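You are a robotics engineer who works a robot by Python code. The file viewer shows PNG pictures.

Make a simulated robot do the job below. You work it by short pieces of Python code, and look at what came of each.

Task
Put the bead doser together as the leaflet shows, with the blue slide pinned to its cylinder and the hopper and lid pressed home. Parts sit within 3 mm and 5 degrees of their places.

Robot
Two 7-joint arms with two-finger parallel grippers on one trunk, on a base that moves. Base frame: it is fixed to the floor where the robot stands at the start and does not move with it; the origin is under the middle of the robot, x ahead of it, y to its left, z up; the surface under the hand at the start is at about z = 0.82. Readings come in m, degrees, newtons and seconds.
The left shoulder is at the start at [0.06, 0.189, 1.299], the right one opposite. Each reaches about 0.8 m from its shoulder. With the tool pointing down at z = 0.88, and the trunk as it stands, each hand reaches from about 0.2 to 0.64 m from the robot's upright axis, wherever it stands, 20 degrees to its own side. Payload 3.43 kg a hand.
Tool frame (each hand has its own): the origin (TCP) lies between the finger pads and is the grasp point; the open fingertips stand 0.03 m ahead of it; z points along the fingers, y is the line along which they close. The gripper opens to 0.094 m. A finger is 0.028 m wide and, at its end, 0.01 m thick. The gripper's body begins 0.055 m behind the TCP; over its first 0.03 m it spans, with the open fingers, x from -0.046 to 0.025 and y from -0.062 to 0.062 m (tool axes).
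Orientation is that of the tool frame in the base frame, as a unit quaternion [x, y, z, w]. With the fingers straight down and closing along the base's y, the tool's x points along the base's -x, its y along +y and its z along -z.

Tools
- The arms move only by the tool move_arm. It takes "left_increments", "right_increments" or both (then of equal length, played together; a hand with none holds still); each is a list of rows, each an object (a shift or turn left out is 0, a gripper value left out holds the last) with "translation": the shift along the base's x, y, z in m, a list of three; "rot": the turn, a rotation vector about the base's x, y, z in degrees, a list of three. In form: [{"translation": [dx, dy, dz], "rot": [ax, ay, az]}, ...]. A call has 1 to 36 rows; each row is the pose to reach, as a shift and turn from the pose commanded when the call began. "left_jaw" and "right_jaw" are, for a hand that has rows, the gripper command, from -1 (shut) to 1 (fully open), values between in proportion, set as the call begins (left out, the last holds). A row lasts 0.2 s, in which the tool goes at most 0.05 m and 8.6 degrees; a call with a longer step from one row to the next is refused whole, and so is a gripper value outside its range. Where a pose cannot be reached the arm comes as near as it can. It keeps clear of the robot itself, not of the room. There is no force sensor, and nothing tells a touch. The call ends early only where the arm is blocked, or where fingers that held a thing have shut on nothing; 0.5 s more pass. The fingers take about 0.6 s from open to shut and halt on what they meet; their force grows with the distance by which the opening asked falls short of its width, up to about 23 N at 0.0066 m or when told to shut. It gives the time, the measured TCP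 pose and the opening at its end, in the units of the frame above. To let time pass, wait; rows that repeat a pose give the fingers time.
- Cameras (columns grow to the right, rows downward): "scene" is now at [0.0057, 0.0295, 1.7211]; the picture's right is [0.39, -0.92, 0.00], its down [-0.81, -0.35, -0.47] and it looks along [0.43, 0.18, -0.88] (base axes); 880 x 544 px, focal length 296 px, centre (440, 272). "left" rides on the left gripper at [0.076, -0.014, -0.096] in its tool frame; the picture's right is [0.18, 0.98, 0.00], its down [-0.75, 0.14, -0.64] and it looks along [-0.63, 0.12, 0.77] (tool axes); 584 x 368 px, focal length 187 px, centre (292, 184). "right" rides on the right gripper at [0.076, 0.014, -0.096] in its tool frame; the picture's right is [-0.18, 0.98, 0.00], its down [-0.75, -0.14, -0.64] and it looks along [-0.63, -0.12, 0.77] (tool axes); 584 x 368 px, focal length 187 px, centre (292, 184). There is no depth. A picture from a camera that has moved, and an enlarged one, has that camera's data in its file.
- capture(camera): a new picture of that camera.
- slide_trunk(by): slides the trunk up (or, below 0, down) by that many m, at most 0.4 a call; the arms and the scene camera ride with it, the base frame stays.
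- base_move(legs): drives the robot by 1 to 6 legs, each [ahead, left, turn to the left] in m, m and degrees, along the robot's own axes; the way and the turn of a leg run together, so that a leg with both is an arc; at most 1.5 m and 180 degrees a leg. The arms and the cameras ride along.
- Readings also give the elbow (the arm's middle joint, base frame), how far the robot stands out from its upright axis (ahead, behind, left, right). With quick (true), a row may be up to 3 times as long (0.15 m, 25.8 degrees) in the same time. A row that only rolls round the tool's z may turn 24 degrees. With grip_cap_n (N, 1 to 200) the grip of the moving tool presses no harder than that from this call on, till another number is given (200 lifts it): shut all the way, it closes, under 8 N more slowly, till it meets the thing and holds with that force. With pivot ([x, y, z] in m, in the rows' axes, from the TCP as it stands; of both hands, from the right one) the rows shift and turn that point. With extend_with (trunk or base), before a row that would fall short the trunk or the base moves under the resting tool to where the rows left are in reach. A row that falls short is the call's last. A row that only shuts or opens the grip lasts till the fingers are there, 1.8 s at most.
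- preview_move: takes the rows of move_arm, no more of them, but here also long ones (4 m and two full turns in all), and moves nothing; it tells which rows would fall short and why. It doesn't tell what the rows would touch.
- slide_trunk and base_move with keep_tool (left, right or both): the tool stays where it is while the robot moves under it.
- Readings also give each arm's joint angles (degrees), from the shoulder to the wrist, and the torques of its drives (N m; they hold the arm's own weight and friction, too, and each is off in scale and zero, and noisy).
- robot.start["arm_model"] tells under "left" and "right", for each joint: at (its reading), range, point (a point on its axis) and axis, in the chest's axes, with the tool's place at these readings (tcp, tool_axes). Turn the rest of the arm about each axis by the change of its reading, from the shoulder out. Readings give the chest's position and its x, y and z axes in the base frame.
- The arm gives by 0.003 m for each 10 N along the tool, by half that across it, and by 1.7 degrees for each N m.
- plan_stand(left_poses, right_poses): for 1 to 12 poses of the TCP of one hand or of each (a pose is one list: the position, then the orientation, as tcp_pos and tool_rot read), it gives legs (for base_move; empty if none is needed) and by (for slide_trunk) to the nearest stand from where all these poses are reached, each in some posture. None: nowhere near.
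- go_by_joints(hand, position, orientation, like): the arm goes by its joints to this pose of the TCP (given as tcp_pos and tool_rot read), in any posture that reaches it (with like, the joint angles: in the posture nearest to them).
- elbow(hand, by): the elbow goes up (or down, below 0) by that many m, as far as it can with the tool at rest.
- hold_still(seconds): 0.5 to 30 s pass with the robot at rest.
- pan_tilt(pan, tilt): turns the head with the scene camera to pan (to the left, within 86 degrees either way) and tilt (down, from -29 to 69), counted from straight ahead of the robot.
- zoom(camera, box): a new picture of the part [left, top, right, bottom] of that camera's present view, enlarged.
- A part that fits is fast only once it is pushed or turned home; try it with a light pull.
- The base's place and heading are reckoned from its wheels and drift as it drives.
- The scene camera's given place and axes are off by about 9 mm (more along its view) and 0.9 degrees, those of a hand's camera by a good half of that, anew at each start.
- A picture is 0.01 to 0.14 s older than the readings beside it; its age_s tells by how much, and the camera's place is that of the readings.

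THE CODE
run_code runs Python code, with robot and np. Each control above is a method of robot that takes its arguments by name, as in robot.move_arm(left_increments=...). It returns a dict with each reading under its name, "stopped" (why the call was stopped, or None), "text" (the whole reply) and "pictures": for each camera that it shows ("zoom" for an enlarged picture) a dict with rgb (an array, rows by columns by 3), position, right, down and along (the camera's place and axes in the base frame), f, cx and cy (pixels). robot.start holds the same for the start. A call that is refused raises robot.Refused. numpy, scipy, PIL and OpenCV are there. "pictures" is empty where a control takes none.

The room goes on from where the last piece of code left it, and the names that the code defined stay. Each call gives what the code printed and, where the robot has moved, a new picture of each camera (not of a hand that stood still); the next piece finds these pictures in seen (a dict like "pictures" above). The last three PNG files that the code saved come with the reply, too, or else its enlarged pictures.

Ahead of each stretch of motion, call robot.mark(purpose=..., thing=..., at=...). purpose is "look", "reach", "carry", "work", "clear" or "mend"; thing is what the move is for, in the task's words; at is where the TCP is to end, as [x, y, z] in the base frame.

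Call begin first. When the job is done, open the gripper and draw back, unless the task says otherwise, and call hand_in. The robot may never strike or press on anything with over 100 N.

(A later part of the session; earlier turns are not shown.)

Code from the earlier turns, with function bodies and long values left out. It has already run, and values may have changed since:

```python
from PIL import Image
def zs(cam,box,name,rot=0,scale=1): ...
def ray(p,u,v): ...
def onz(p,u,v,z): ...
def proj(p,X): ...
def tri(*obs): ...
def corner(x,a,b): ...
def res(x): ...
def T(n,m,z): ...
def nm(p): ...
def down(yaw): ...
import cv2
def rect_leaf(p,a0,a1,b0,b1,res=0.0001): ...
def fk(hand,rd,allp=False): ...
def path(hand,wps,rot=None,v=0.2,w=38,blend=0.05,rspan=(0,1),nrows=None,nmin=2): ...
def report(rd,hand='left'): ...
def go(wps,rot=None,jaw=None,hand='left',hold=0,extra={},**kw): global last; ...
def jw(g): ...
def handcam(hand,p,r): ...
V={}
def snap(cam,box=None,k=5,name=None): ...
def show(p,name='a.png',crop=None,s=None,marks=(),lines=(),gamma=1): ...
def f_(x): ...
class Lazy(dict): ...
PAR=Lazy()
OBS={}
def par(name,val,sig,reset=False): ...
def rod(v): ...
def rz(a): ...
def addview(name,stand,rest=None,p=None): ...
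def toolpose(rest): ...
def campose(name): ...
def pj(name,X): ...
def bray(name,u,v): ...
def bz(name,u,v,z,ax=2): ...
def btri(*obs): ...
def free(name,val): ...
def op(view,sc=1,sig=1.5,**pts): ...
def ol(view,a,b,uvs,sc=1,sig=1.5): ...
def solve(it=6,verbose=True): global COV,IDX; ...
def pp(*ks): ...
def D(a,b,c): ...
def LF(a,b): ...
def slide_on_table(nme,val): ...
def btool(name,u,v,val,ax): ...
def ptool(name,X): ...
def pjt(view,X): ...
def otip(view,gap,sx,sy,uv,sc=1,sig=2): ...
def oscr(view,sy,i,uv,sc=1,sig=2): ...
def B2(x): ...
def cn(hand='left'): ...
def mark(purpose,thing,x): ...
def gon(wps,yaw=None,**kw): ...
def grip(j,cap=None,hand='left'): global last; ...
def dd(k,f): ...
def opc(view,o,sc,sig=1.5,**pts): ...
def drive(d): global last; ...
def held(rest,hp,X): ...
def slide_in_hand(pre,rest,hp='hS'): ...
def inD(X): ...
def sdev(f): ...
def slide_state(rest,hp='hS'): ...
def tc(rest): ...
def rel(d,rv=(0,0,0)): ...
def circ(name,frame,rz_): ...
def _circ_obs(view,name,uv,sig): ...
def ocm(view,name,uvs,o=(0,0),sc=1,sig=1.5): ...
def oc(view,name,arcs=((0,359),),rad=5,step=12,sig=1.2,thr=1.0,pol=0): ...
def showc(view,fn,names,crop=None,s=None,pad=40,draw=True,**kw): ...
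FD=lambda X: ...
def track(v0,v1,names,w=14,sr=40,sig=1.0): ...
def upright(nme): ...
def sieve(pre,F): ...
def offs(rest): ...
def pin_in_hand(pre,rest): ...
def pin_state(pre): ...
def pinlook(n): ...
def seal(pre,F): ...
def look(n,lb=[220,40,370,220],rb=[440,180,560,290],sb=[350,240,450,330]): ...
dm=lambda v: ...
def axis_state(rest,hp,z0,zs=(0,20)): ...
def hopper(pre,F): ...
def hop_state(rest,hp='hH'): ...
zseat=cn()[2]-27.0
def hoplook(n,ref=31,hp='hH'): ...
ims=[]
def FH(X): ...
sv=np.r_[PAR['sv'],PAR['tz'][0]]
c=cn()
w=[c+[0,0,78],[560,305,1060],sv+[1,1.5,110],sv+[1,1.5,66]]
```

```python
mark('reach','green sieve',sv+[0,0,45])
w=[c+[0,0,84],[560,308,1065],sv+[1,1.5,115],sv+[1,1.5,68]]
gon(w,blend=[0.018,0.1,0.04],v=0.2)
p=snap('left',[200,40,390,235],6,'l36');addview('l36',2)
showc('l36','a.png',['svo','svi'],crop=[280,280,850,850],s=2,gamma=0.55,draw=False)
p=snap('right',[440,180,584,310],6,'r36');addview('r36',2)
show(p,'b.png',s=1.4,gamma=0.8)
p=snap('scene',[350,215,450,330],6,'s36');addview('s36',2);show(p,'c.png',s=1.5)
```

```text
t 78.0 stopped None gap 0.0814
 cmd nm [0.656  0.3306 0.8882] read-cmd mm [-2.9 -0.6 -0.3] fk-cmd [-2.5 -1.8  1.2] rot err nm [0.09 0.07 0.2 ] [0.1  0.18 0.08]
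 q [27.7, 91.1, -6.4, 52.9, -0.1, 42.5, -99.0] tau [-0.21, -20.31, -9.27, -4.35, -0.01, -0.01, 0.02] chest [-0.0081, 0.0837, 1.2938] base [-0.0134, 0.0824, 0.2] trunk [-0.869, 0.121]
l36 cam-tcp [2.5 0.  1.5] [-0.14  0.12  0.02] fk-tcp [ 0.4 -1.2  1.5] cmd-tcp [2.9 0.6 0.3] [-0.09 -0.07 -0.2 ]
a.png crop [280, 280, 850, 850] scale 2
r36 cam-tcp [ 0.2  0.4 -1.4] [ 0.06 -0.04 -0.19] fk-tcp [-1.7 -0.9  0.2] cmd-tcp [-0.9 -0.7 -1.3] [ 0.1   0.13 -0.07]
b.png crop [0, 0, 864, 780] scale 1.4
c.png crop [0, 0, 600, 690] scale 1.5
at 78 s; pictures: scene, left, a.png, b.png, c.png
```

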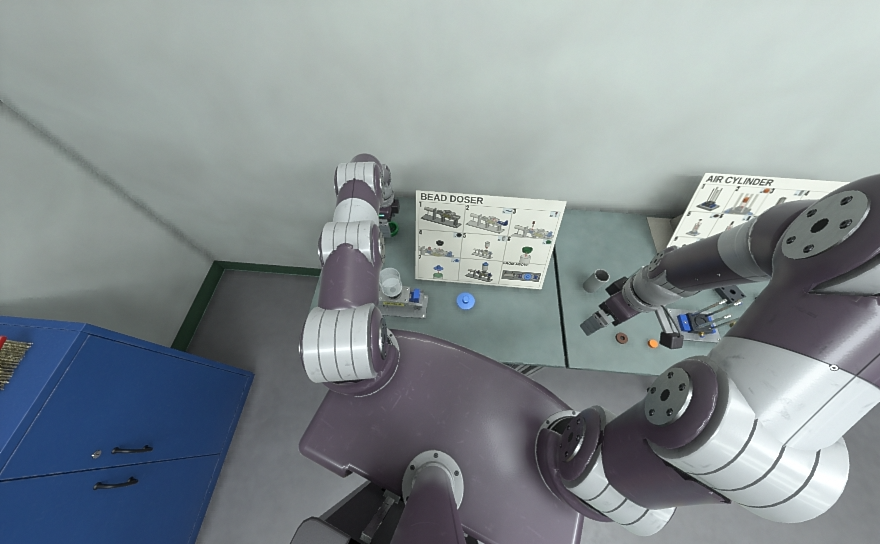

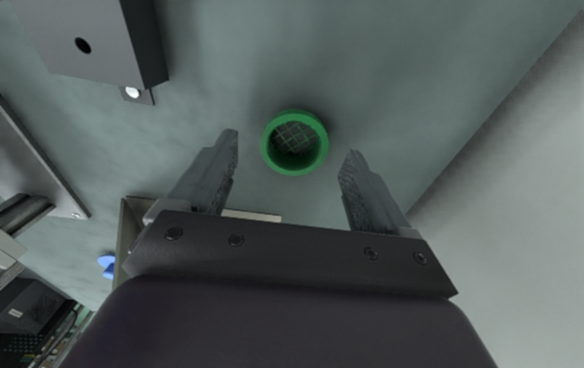

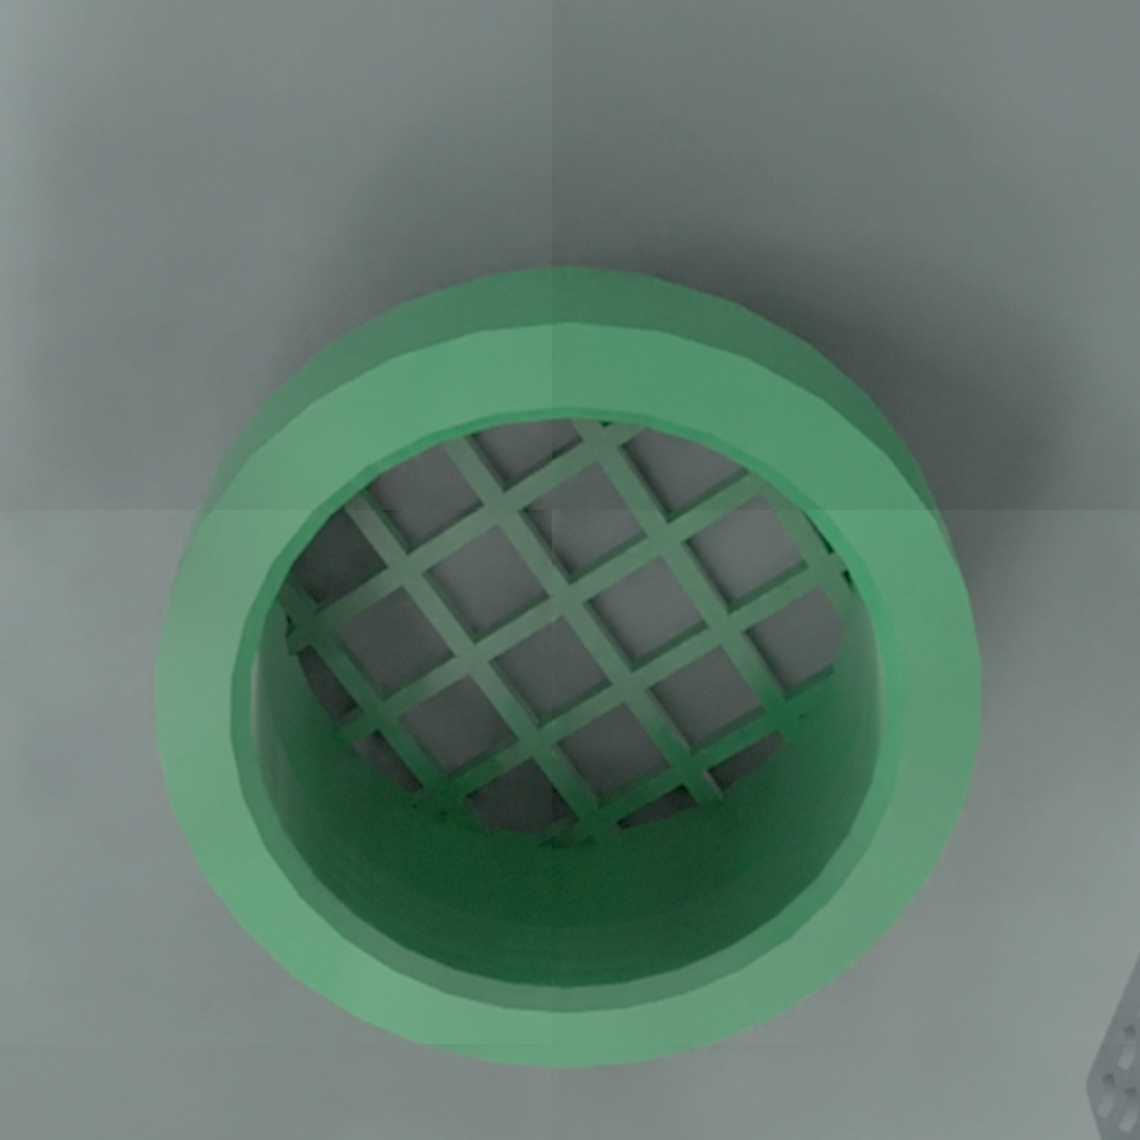

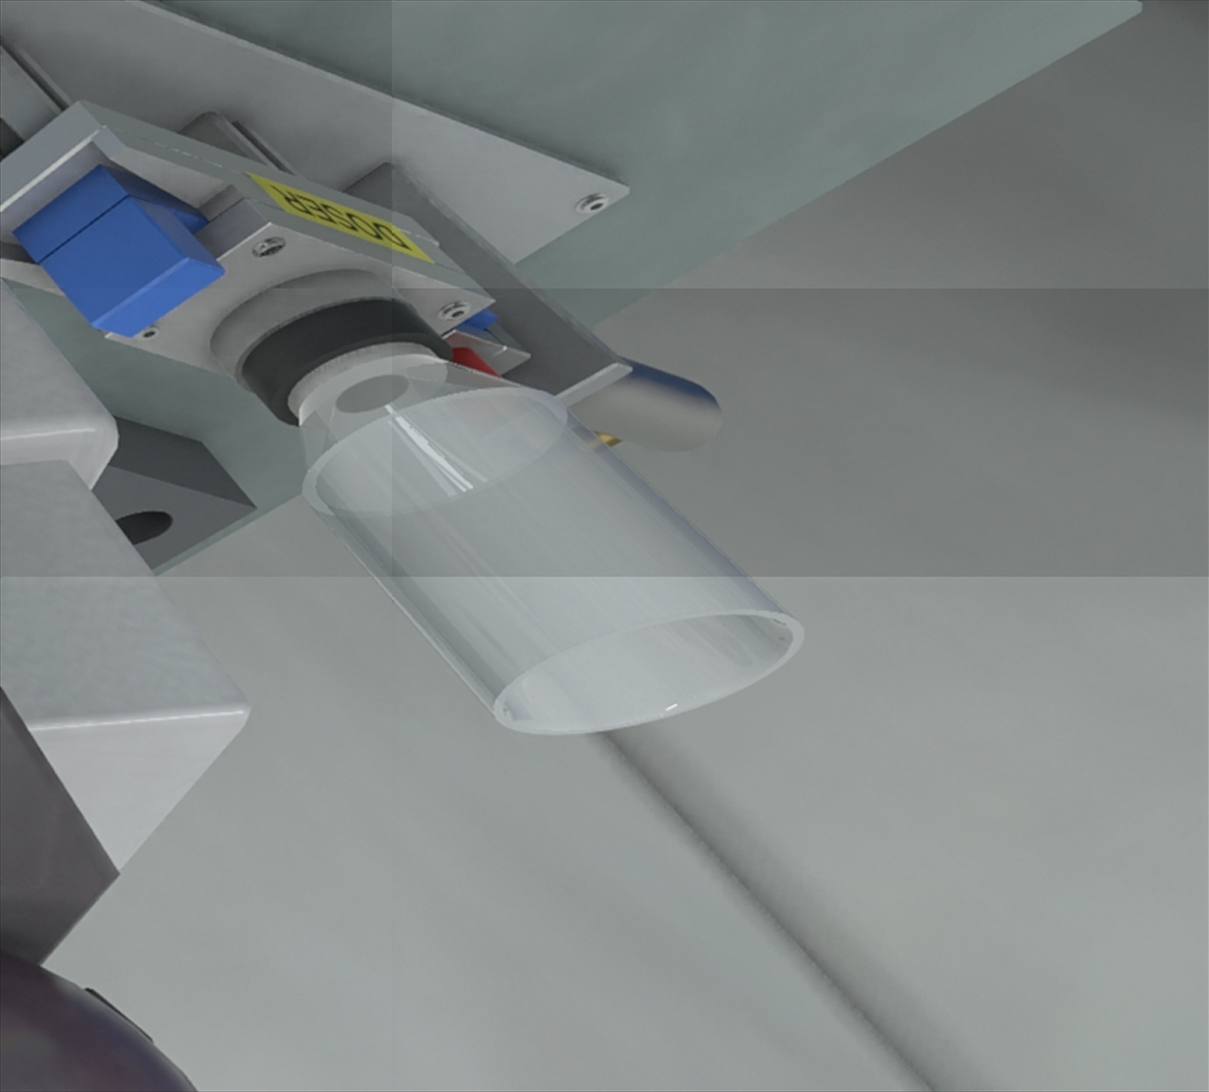

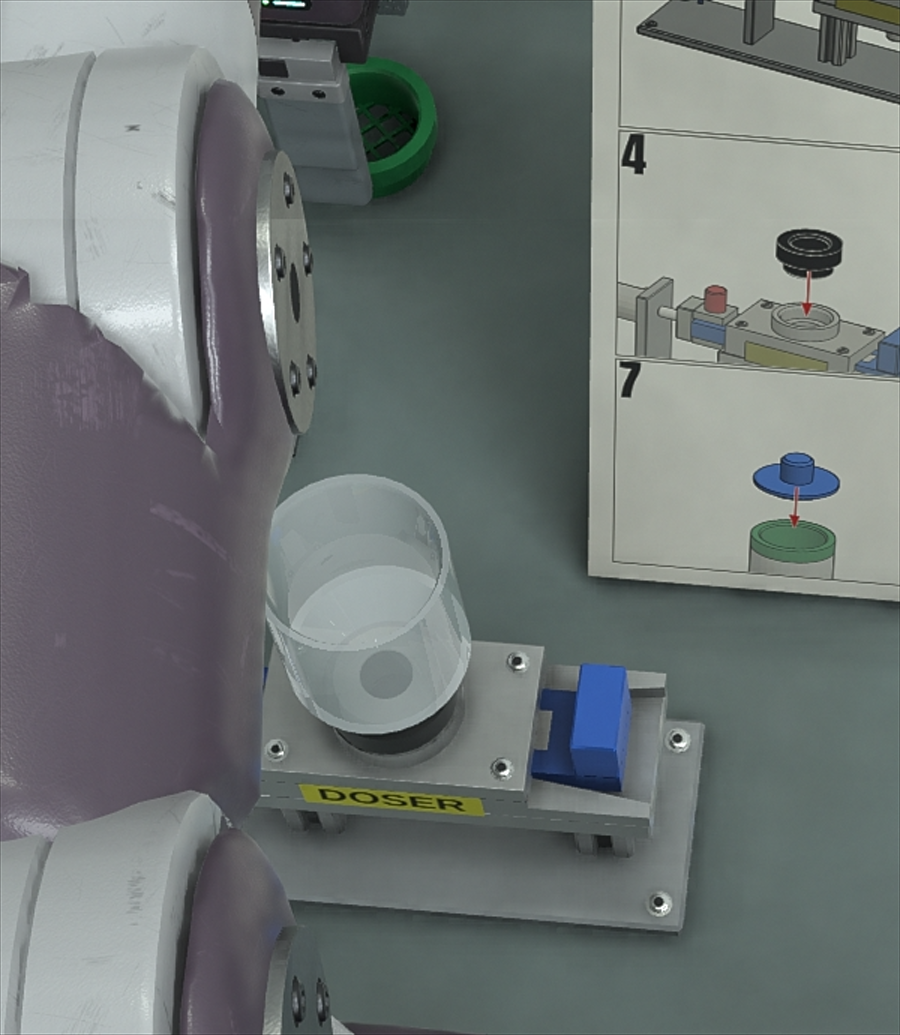

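```python
par('svd',[29,23.7,23,13,26.2,22.2,21.3],[1,2,3,3,1,1,3],reset=True)
def sieve(pre,F):
    circ(pre+'o',F,lambda:PAR['svd'][[0,2]]);circ(pre+'c',F,lambda:PAR['svd'][[1,2]]);circ(pre+'u',F,lambda:PAR['svd'][[0,3]])
    circ(pre+'s',F,lambda:(PAR['svd'][4],1.0));circ(pre+'i',F,lambda:PAR['svd'][[5,6]])
sieve('sv',upright('sv'))
for v in ('l0','s0','S1'): OBS.pop((v,'svo'),None)
o=[280,280]
ocm('l36','svo',[(156,700),(280,445),(568,322),(860,445),(982,700),(860,960),(568,1068),(280,962)],o,2,2)
ocm('l36','svc',[(231,710),(568,407),(905,700),(568,1012),(330,920)],o,2,2)
ocm('l36','svu',[(568,265),(400,303),(740,304)],o,2,2);ocm('l36','svi',[(568,986),(251,690),(886,690),(568,418)],o,2,2)
o=[1524,669]
ocm('l18','svo',[(187,500),(300,300),(600,183),(800,330),(690,540),(380,656)],o,2.5,2)
ocm('l18','svu',[(155,440),(270,255),(560,134),(680,165)],o,2.5,2);ocm('l18','svs',[(151,370),(260,200),(470,110),(570,127)],o,2.5,2)
solve(verbose=False)
oc('l36','svo',rad=3,step=15);oc('l36','svc',((170,340),),rad=3,pol=1,step=15);oc('l36','svu',((40,140),),rad=3,step=15);oc('l18','svo',rad=3,step=20);oc('l18','svu',((90,200),),rad=3,step=20,thr=.4)
track('r32','r36',['hs_nr','hs_fr','pl_nl','top_nr','top_nl','hs_nl'],w=8,sr=16,sig=.7)
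track('s21','s36',['hs_nr','hs_fr','hs_nl','pl_nr','pl_fr','g00'],w=7,sr=12,sig=.7)
solve(verbose=False)
oc('s36','hDo',((-100,50),),rad=3,pol=-1,step=15);oc('r36','hDo',((150,330),),rad=2,pol=-1,step=15)
solve();pp('sv','svd','hD');tc('l36')
Rt,pt=toolpose('l36');sv=np.r_[PAR['sv'],PAR['tz'][0]];print(Rt.T@(sv-pt))
showc('l36','a.png',['svo','svc','svu','svi'],s=1.7,gamma=0.6);showc('l18','b.png',['svo','svc','svu','svs'],s=2.5,gamma=0.6)
```

```text
tracked ['hs_nr', 'hs_fr', 'pl_nl', 'top_nr', 'top_nl', 'hs_nl']
tracked ['hs_nr', 'hs_fr', 'pl_nr', 'pl_fr', 'g00']
rms 0.48 bad {('r21', 'p21t'): np.float64(3.3)}
sv [655.45 328.18] +- [0.86 0.79]
svd [29.06 23.8  22.62 12.55 25.49 22.5  21.04] +- [0.13 0.13 0.69 0.74 0.47 0.18 0.8 ]
hD [ -0.24   0.36 199.67   0.01   0.15] +- [0.16 0.18 0.36 0.1  0.1 ]
l36 true [653.72 329.48 888.01] true-cmd [-2.3  -1.08 -0.2 ] [0.03 0.12 0.33]
[-1.359   1.8638 67.7458]
a.png crop [317, 375, 810, 853] scale 1.7
b.png crop [1544, 673, 1884, 972] scale 2.5
at 78 s; pictures: a.png, b.png
```

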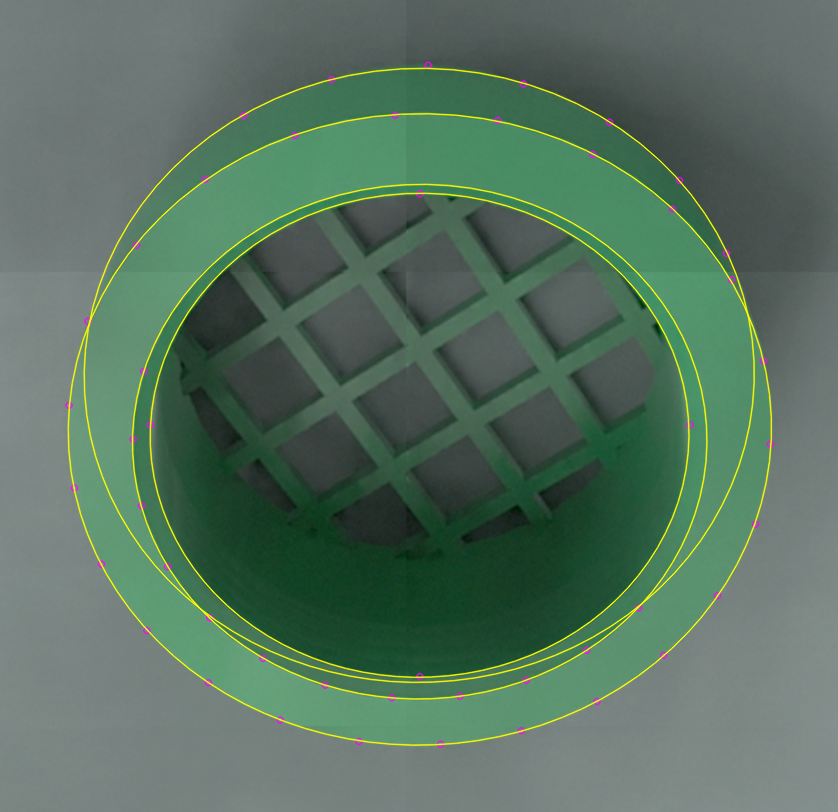

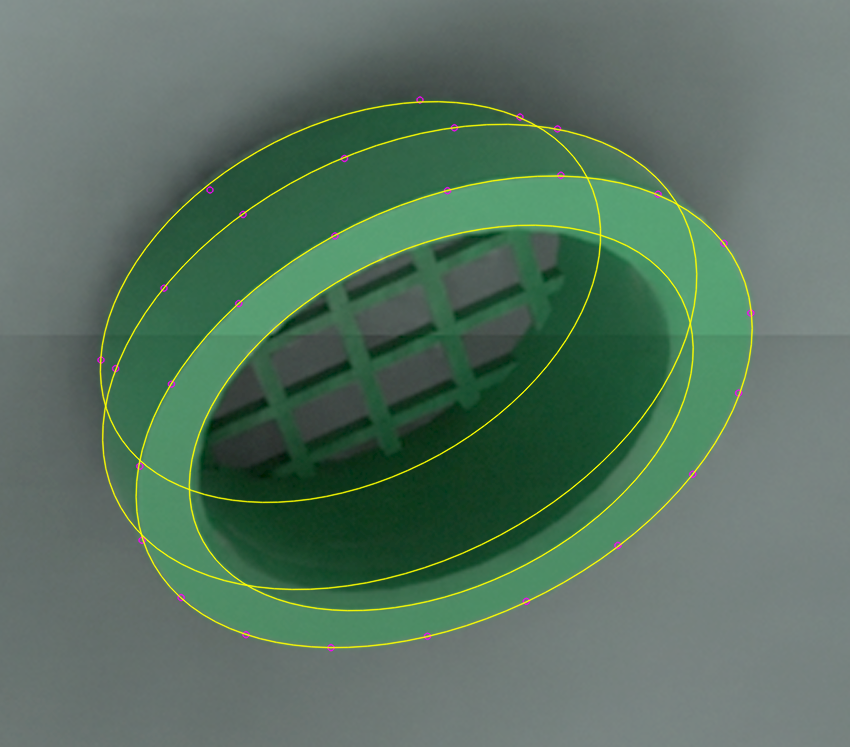

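```python
gon([sv+[0,-0.3,44]-offs('l36')],v=0.07,jaw=jw(0.074))
grip(-1)
p=snap('left',[200,40,390,235],6,'l37');addview('l37',2)
Rt,pt=toolpose('l37');d=Rt.T@(sv-pt);print(d)
par('hV',[0,0.1,44,0,0,0],[1.5,.3,1.2,.7,.7,1e-3]);sieve('v37',lambda X:held('l37','hV',X))
OBS['l37','ontable']=lambda:(held('l37','hV',[[25,0,0],[-25,0,0],[0,25,0],[0,-25,0]])[:,2]-PAR['tz'][0])/0.15
for rad in (12,4):
    oc('l37','v37o',((215,320),(45,135)),rad=rad,step=15,pol=0);oc('l37','v37c',((170,340),),rad=min(rad,5),pol=1,step=15) if rad<5 else None;solve(verbose=False)
pp('hV');showc('l37','a.png',['v37o','v37c','v37u'],s=1.6,pad=90,gamma=0.6)
```

```text
t 79.1 stopped None gap 0.0732
 cmd nm [0.6578 0.329  0.8645] read-cmd mm [-0.2 -1.9 -2.5] fk-cmd [-1.2 -2.5 -0.6] rot err nm [0.12 0.23 0.11] [0.09 0.28 0.19]
 q [27.4, 97.9, -7.6, 44.9, -0.1, 45.0, -98.6] tau [-0.34, -19.79, -9.39, -4.2, -0.02, -0.03, 0.01] chest [-0.0081, 0.0837, 1.2938] base [-0.0134, 0.0824, 0.2] trunk [-0.869, 0.121]
t 80.1 stopped None gap 0.0571
 cmd nm [0.6578 0.329  0.8645] read-cmd mm [-1.1  0.3 -2. ] fk-cmd [-1.  -1.6  0.8] rot err nm [0.09 0.07 0.2 ] [ 0.14 -0.03  0.19]
 q [27.5, 97.3, -7.4, 45.7, -0.1, 44.3, -98.7] tau [-0.11, -19.55, -9.2, -4.12, 0.02, -0.08, -0.04] chest [-0.0082, 0.0835, 1.2938] base [-0.0134, 0.0824, 0.2] trunk [-0.869, 0.121]
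l37 cam-tcp [ 0.4 -0.5  1. ] [-0.08 -0.04  0.03] fk-tcp [ 0.1 -1.9  2.7] cmd-tcp [ 1.1 -0.3  2. ] [-0.09 -0.07 -0.2 ]
[-0.1611 -0.2267 42.7297]
hV [ 1.02  0.15 42.96 -0.2  -0.09 -0.  ] +- [0.42 0.12 0.58 0.19 0.21 0.  ]
a.png crop [226, 373, 883, 996] scale 1.6
at 80 s; pictures: scene, left, a.png
```

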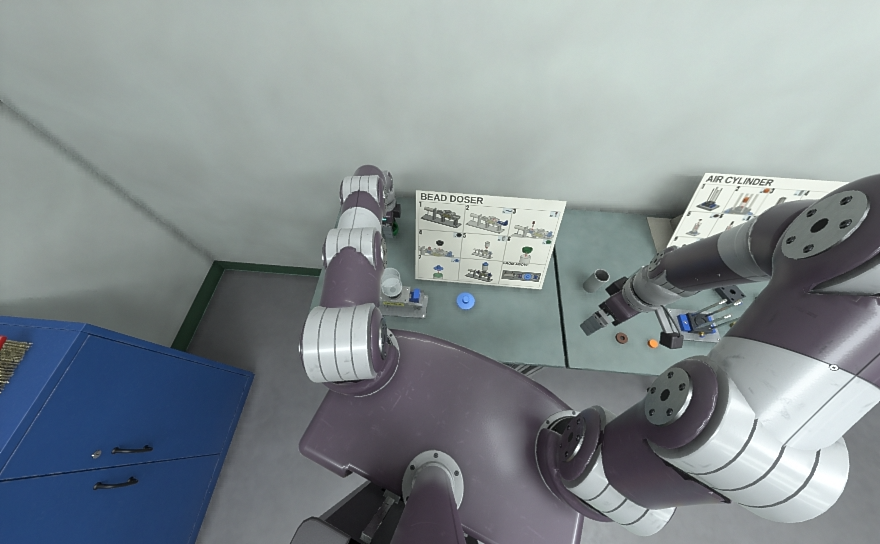

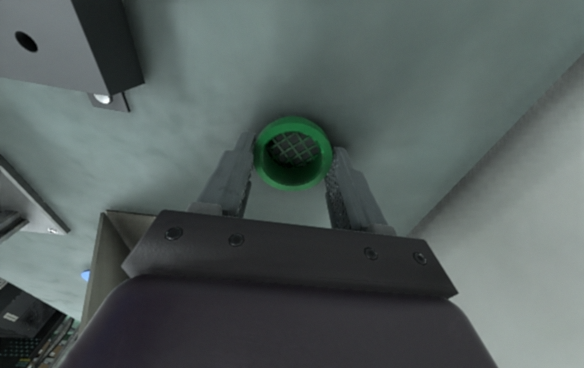

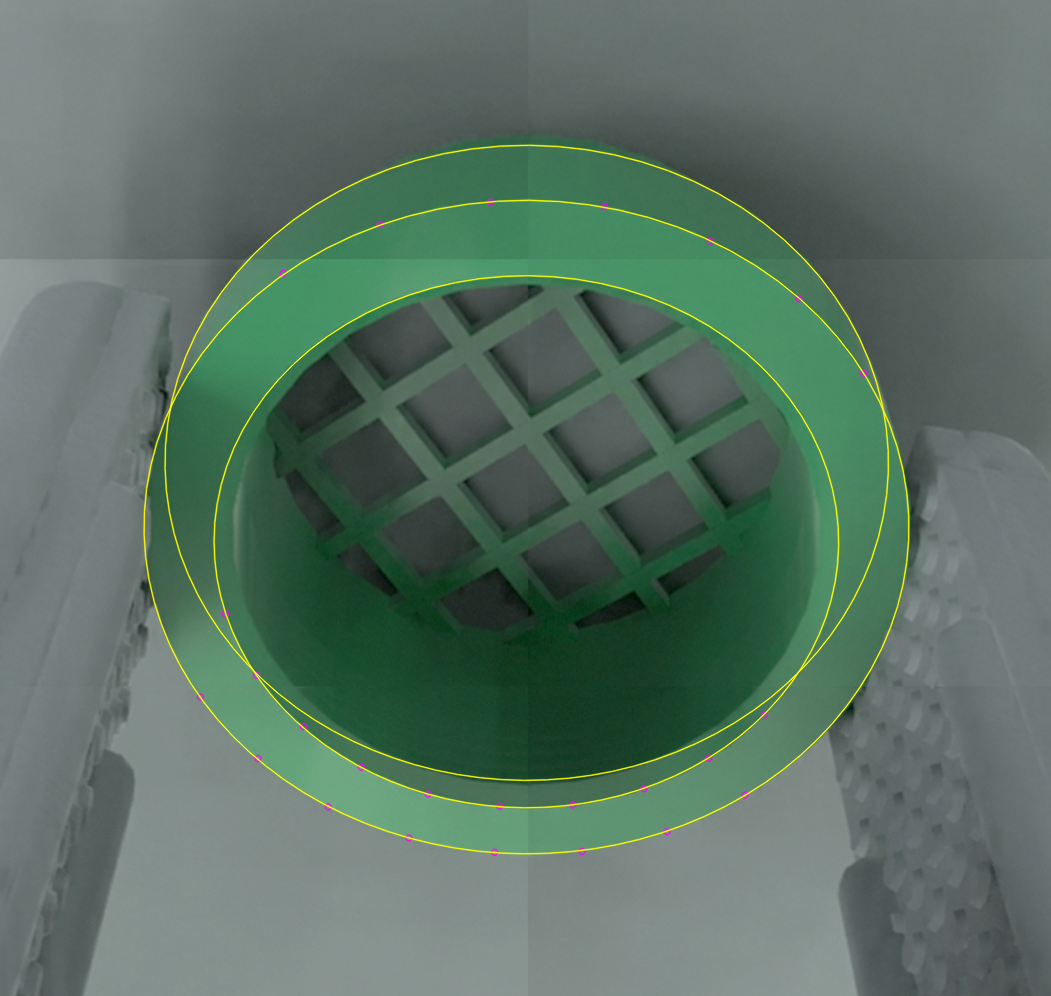

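```python
h=PAR['hV'];tgt=FH([0,0,0])+[-h[1],-h[0],h[2]-PAR['svd'][3]];off=np.array([-1.7,-1.1,0.3]);print(tgt)
mark('carry','green sieve',tgt)
c=cn()
w=[c+[-15,0,225],tgt-off+[0,0,50],tgt-off+[0,0,19]]
print(robot.preview_move(left_increments=path('left',[B2(x) for x in w],blend=[0.16,0.025]))['text'])
gon(w,blend=[0.16,0.025],v=0.2)
LB=[200,0,390,235];RB=[440,180,584,320]
look(38,lb=LB,rb=RB)
sieve('v38',lambda X:held('l38','hV',X))
showc('l38','a.png',['v38o','v38c','hDo'],crop=[200,0,1000,1100],s=1.1,gamma=0.8,marks=dm('l38'))
showc('r38','b.png',['v38o','hDo'],crop=[300,380,780,700],s=2.8,gamma=0.7,draw=False)
```

```text
[ 372.6656  259.0007 1050.0916]
every row is in reach
t 83.8 stopped None gap 0.0571
 cmd nm [0.3744 0.2601 1.0688] read-cmd mm [-1.8 -0.2  0.3] fk-cmd [-3.9 -1.3  0.8] rot err nm [0.09 0.07 0.2 ] [0.13 0.01 0.27]
 q [22.2, 24.1, 14.4, 138.6, -1.2, 2.9, -92.2] tau [-0.19, -10.0, -5.46, -1.47, -0.05, 0.09, 0.0] chest [-0.0098, 0.0835, 1.2948] base [-0.0134, 0.0824, 0.2] trunk [-0.869, 0.121]
l38 cam-tcp [0.4 0.3 1.1] [-0.13 -0.09  0.18] fk-tcp [-2.  -1.1  0.5] cmd-tcp [ 1.8  0.2 -0.3] [-0.09 -0.07 -0.2 ]
r38 cam-tcp [ 0.  -0.4  1.1] [ 0.08  0.04 -0.09] fk-tcp [-0.8 -1.7  0.4] cmd-tcp [ 0.7 -1.5 -0.3] [ 0.09  0.24 -0.07]
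a.png crop [200, 0, 1000, 1100] scale 1.1
b.png crop [300, 380, 780, 700] scale 2.8
at 84 s; pictures: scene, left, a.png, b.png
```

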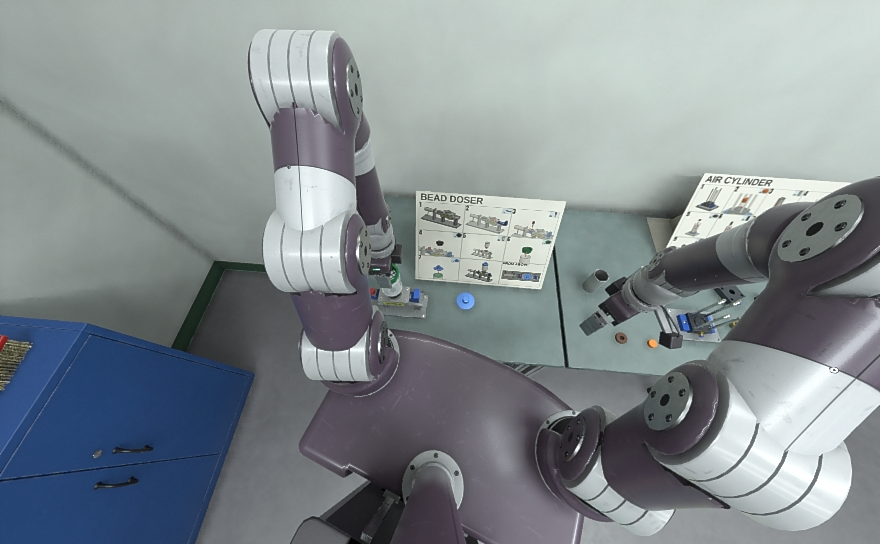

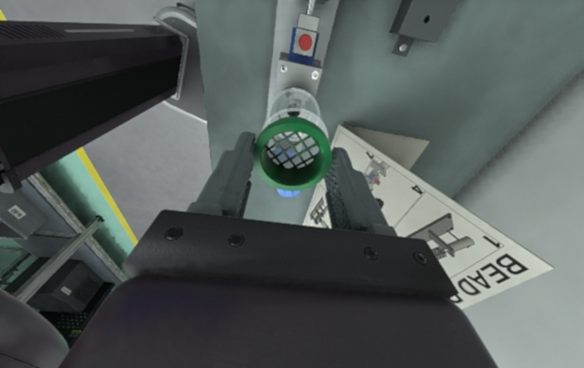

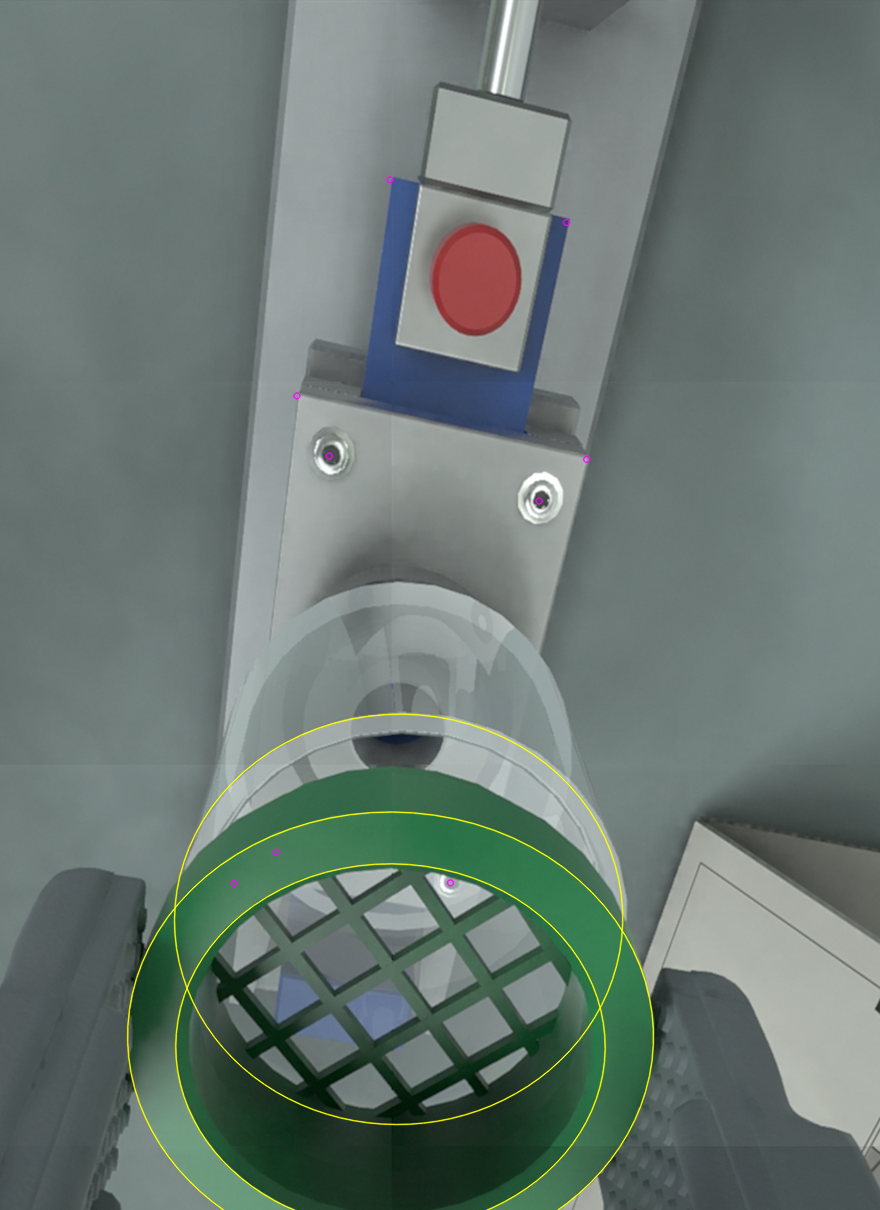

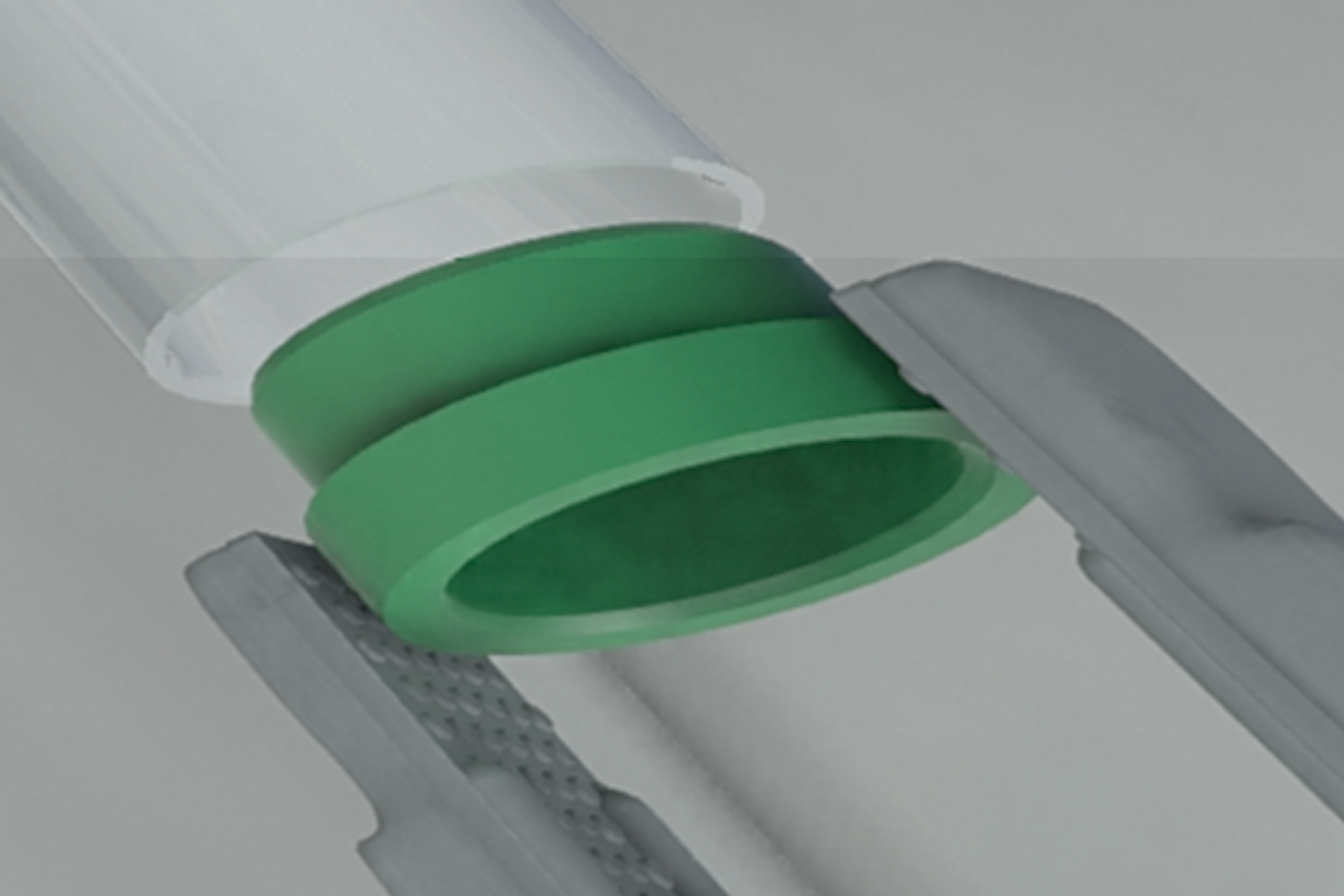

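```python
opc('l38',[200,0],1.1,hs_nl=(331,454.5),hs_fl=(541,499.5),top_nl=(298,394),top_fl=(588,458),g00=(696,821),Snn=(391,177),Snf=(568,219))
track('r32','r38',['hs_nr','hs_fr','pl_nl','top_nr','top_nl','hs_nl'],w=8,sr=16,sig=.7)
solve(verbose=False)
o=[300,380]
ocm('r38','hDo',[(145,362),(200,399),(764,205),(680,158),(165,325)],o,2.8,1)
ocm('r38','v38u',[(305,520),(400,428),(600,352),(800,317)],o,2.8,1);ocm('r38','v38s',[(252,400),(340,320),(500,252),(670,224),(785,246)],o,2.8,1.5)
solve(verbose=False)
for rad in (5,3):
    oc('l38','hDo',((30,140),),rad=rad,pol=-1,step=10);oc('l38','hDs',((50,130),),rad=rad,pol=-1);oc('l38','v38o',((215,320),(45,135)),rad=3,step=15);oc('l38','v38u',((45,135),),rad=rad+3,pol=1,step=15)
    oc('r38','v38o',((20,120),),rad=rad,pol=1,step=15);oc('r38','v38i',((30,150),),rad=2,pol=1,step=20);solve(verbose=False)
solve();pp('hV','hD','svd','hd')
def in_hop(X): h=PAR['hD'];return inD(X)-h[:3]
for z in (0,PAR['svd'][3],PAR['svd'][2]): print(round(z,1),*sdev(lambda:in_hop(held('l38','hV',[0,0,z]))))
tc('l38')
showc('r38','b.png',['v38o','v38u','v38s','v38i','hDo'],crop=[300,380,780,700],s=2.5,gamma=0.7)
showc('l38','a.png',['v38o','v38u','hDo','hDs'],s=1.3,gamma=0.8)
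```

```text
tracked ['hs_nr', 'hs_fr', 'pl_nl', 'top_nr', 'top_nl', 'hs_nl']
rms 0.49 bad {('r21', 'p21t'): np.float64(3.3), ('l38', 'v38u'): np.float64(3.6)}
hV [ 1.5   0.11 43.22 -0.36  0.    0.  ] +- [0.27 0.1  0.51 0.15 0.16 0.  ]
hD [ -0.22   0.41 199.85  -0.03   0.13] +- [0.13 0.14 0.32 0.08 0.09]
svd [28.93 23.7  23.68 13.45 25.   22.38 22.13] +- [0.08 0.08 0.28 0.28 0.26 0.15 0.3 ]
hd [ 28.95  26.8  -60.92] +- [0.05 0.13 0.15]
0 [-1.47 -0.04  6.16] [0.09 0.14 0.29]
13.4 [-1.57 -0.04 19.61] [0.09 0.13 0.29]
23.7 [-1.64 -0.04 29.85] [0.09 0.13 0.29]
l38 true [ 371.28  258.55 1069.21] true-cmd [-3.09 -1.55  0.42] [ 0.01 -0.06  0.37]
b.png crop [300, 380, 780, 700] scale 2.5
a.png crop [275, 489, 834, 1186] scale 1.3
at 84 s; pictures: b.png, a.png
```

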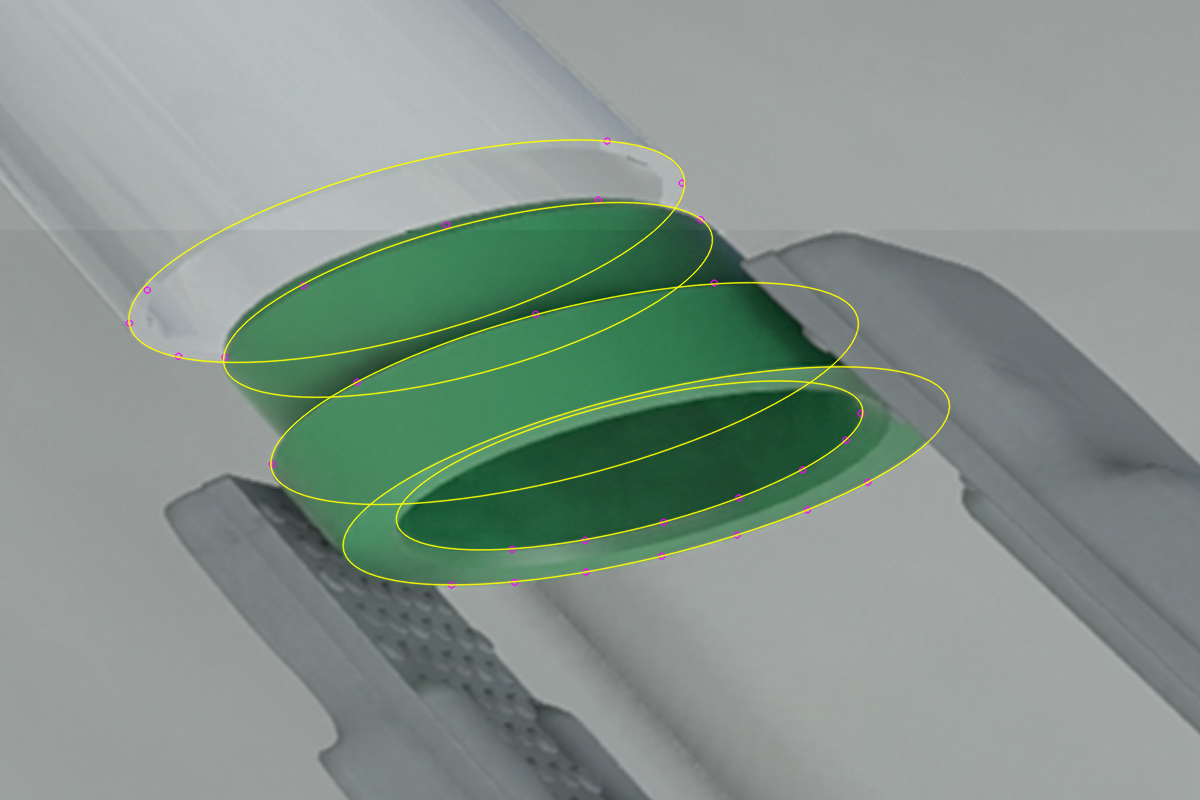

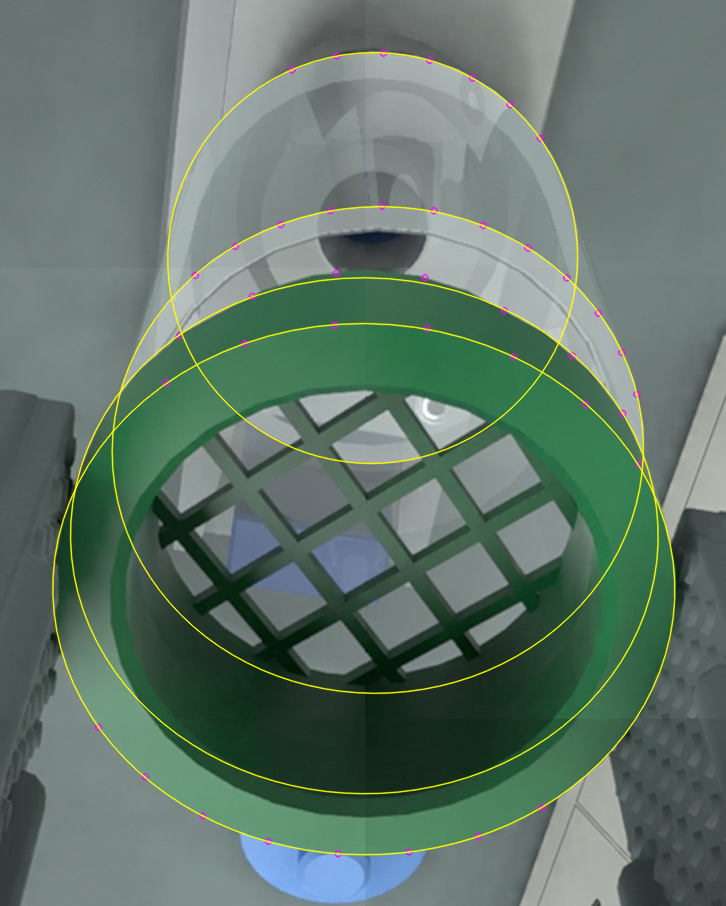

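```python
OBS.pop(('l38','v38u'))
p1,_=rel([1.45,0,-3.5]);p2,_=rel([1.45,0,-19.3])
gon([p1,p2],v=0.022,blend=0.002)
look(39,lb=LB,rb=RB)
track('l38','l39',['hs_nl','hs_fl','top_nl','top_fl','g00','Snn','Snf'],w=20,sig=2);track('r32','r39',['hs_nr','hs_fr','pl_nl','top_nr','top_nl','hs_nl'],w=8,sr=16,sig=.7)
sieve('v39',lambda X:held('l39','hV',X));solve(verbose=False)
oc('r39','v39o',((20,120),),rad=4,pol=1,step=15);solve()
for z in (0,PAR['svd'][3],PAR['svd'][2]): print(round(z,1),*sdev(lambda:in_hop(held('l39','hV',[0,0,z]))))
tc('l39')
showc('r39','b.png',['hDs','hDo'],crop=[120,160,780,700],s=2,gamma=0.7)
```

```text
t 85.3 stopped None gap 0.0571
 cmd nm [0.3758 0.2601 1.0495] read-cmd mm [-0.6 -0.2  1.2] fk-cmd [-0.2 -0.8  2.1] rot err nm [0.09 0.07 0.2 ] [ 0.15 -0.08  0.16]
 q [22.3, 20.4, 26.0, 130.7, -1.5, 2.8, -92.1] tau [-0.12, -10.13, -5.74, -1.34, -0.05, 0.04, 0.0] chest [-0.0084, 0.0838, 1.2913] base [-0.0134, 0.0824, 0.2] trunk [-0.867, 0.123]
l39 cam-tcp [1.1 0.2 1.2] [-0.15 -0.08  0.06] fk-tcp [ 0.4 -0.6  0.9] cmd-tcp [ 0.6  0.2 -1.2] [-0.09 -0.07 -0.2 ]
r39 cam-tcp [-0.1  1.1  0. ] [ 0.06  0.05 -0.21] fk-tcp [-0.3 -0.1  1.3] cmd-tcp [-0.5  0.4  0.7] [ 0.09  0.24 -0.07]
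tracked ['hs_nl', 'hs_fl', 'top_nl', 'top_fl', 'g00', 'Snn', 'Snf']
tracked ['hs_nr', 'hs_fr', 'pl_nl', 'top_nr', 'top_nl', 'hs_nl']
rms 0.47 bad {('r21', 'p21t'): np.float64(3.3)}
0 [  2.11   0.67 -11.93] [0.26 0.27 0.37]
13.5 [2.03 0.66 1.55] [0.27 0.28 0.37]
23.6 [ 1.96  0.64 11.66] [0.28 0.29 0.37]
l39 true [ 374.93  259.32 1051.14] true-cmd [-0.89 -0.79  1.65] [0.04 0.01 0.34]
b.png crop [120, 160, 780, 700] scale 2
at 85 s; pictures: scene, left, b.png
```

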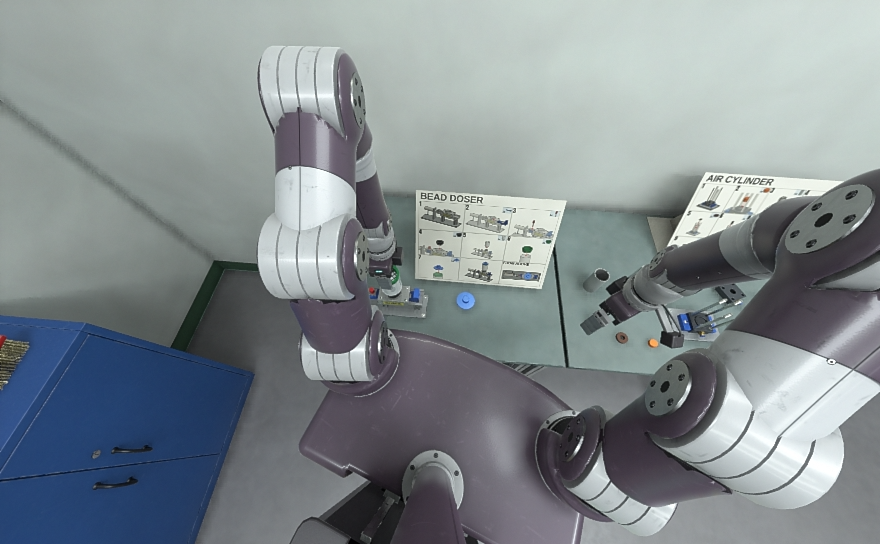

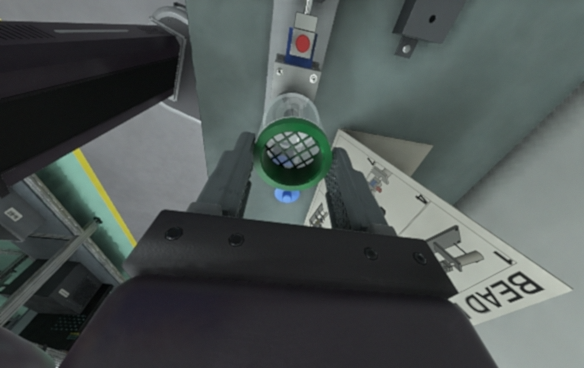

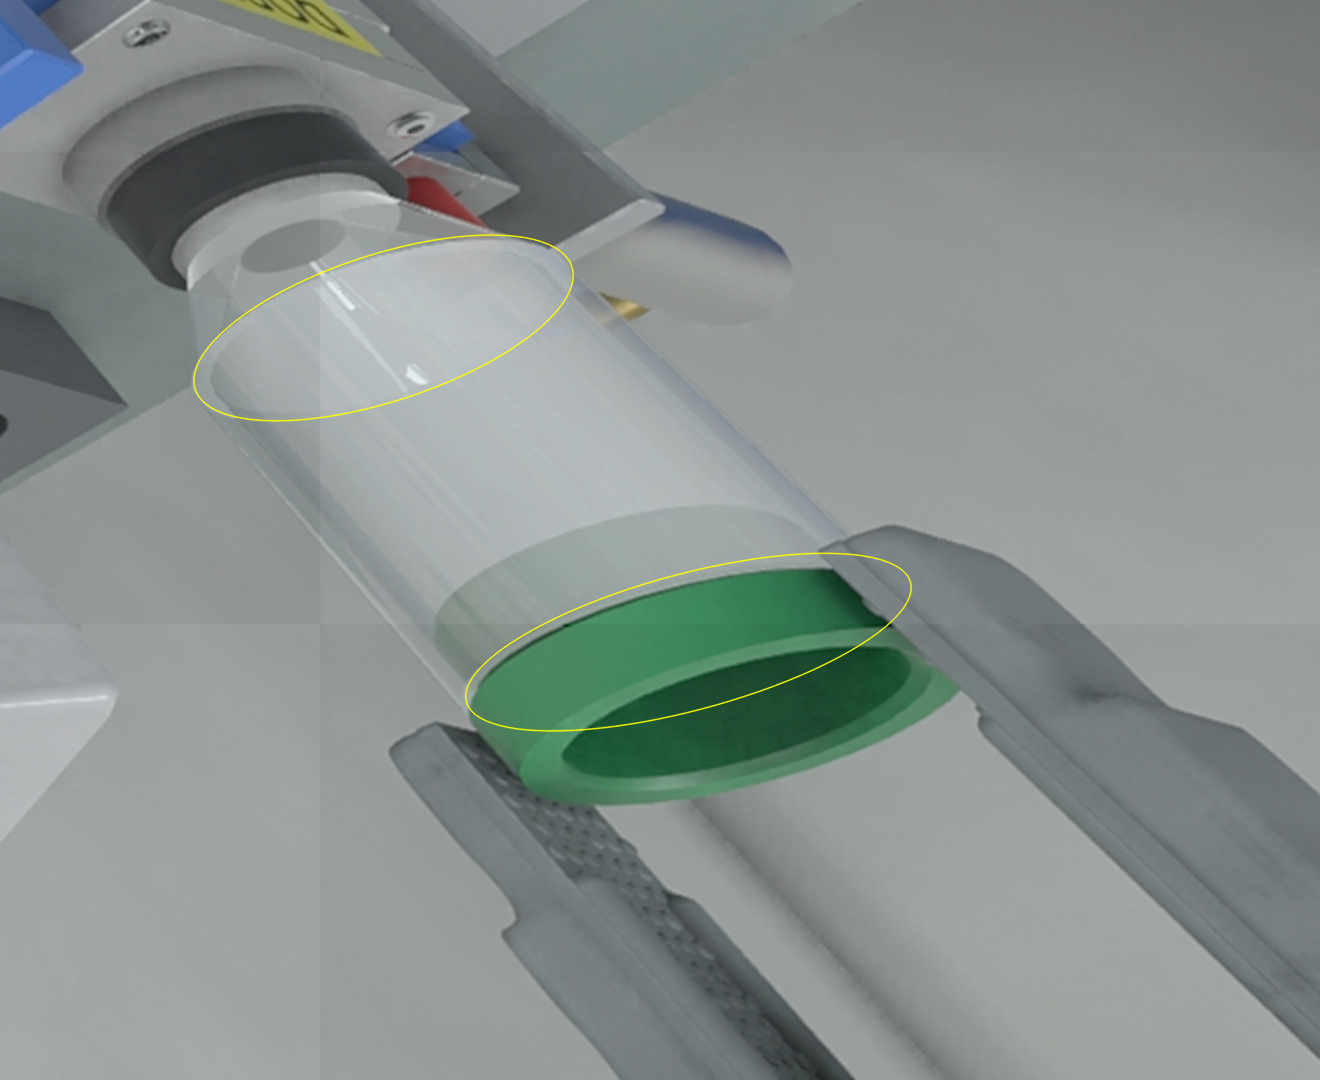

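```python
p1,_=rel([-1.5,-0.4,-1.0]);gon([p1],nrows=2)
mark('clear','green sieve',cn()+[0,0,35])
grip(jw(0.078))
look(40,lb=LB,rb=RB)
track('l38','l40',['hs_nl','hs_fl','top_nl','top_fl','g00','Snn','Snf'],w=20,sig=2);track('r32','r40',['hs_nr','hs_fr','pl_nl','top_nr','top_nl','hs_nl'],w=8,sr=16,sig=.7)
def onD(k): return lambda X:FD(np.array(X,float)@rod([PAR[k][3],PAR[k][4],0]).T+PAR[k][:3])
par('vD',[0,0.4,186.3,0,0],[1.5,1.5,1.5,.5,.5]);sieve('vD',onD('vD'));solve(verbose=False)
for rad in (12,4):
    oc('l40','vDo',((215,320),(45,135)),rad=rad,step=15);oc('r40','vDo',((20,160),),rad=min(rad,5),pol=1,step=15);solve(verbose=False)
oc('l40','vDo',rad=3,step=15);solve()
pp('vD','svd','hD')
showc('r40','b.png',['hDs','hDo','vDo'],crop=[120,160,780,700],s=1.8,gamma=0.7)
show(V['l24b'],'a.png',s=1.5,gamma=0.7)
show(V['r2'],'c.png',[30,490,230,660],5,gamma=0.7)
```

```text
t 86.0 stopped None gap 0.0571
 cmd nm [0.3743 0.2597 1.0485] read-cmd mm [-0.4 -0.3  2.2] fk-cmd [-0.4 -1.3  2.5] rot err nm [ 0.13 -0.19  0.2 ] [ 0.16 -0.18  0.17]
 q [22.1, 20.3, 26.3, 130.9, -1.8, 2.3, -91.6] tau [-0.49, -9.42, -4.64, -0.45, -0.01, 0.09, 0.04] chest [-0.0086, 0.0837, 1.2913] base [-0.0134, 0.0824, 0.2] trunk [-0.864, 0.126]
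t 86.6 stopped None gap 0.0781
 cmd nm [0.3743 0.2597 1.0485] read-cmd mm [0.7 0.7 0.9] fk-cmd [-1.2 -1.4  1.2] rot err nm [ 0.07 -0.09  0.2 ] [ 0.14 -0.07  0.16]
 q [22.1, 20.4, 26.5, 130.9, -1.9, 2.1, -91.5] tau [-0.02, -9.51, -5.86, -1.36, 0.07, 0.14, -0.08] chest [-0.0084, 0.0838, 1.2912] base [-0.0134, 0.0824, 0.2] trunk [-0.864, 0.126]
l40 cam-tcp [-2.3 -0.7  0.4] [-0.08  0.03  0.07] fk-tcp [-2.  -2.1  0.3] cmd-tcp [-0.7 -0.7 -0.9] [-0.07  0.09 -0.2 ]
r40 cam-tcp [-0.   1.2  0.1] [ 0.07  0.06 -0.21] fk-tcp [-0.5 -0.   1.1] cmd-tcp [-0.6  0.5  0.8] [ 0.09  0.24 -0.07]
tracked ['hs_nl', 'hs_fl', 'top_nl', 'top_fl', 'g00', 'Snn', 'Snf']
tracked ['hs_nr', 'hs_fr', 'pl_nl', 'top_nr', 'top_nl', 'hs_nl']
rms 0.47 bad {('r21', 'p21t'): np.float64(3.4)}
vD [  0.19   0.39 186.15  -0.03   0.15] +- [0.2  0.27 0.39 0.24 0.23]
svd [28.97 23.73 23.58 13.47 25.04 22.4  22.06] +- [0.07 0.07 0.28 0.28 0.26 0.15 0.3 ]
hD [ -0.23   0.4  199.87  -0.03   0.13] +- [0.13 0.14 0.32 0.08 0.09]
b.png crop [120, 160, 780, 700] scale 1.8
a.png crop [0, 0, 750, 660] scale 1.5
c.png crop [30, 490, 230, 660] scale 5
at 87 s; pictures: scene, left, b.png, a.png, c.png
```

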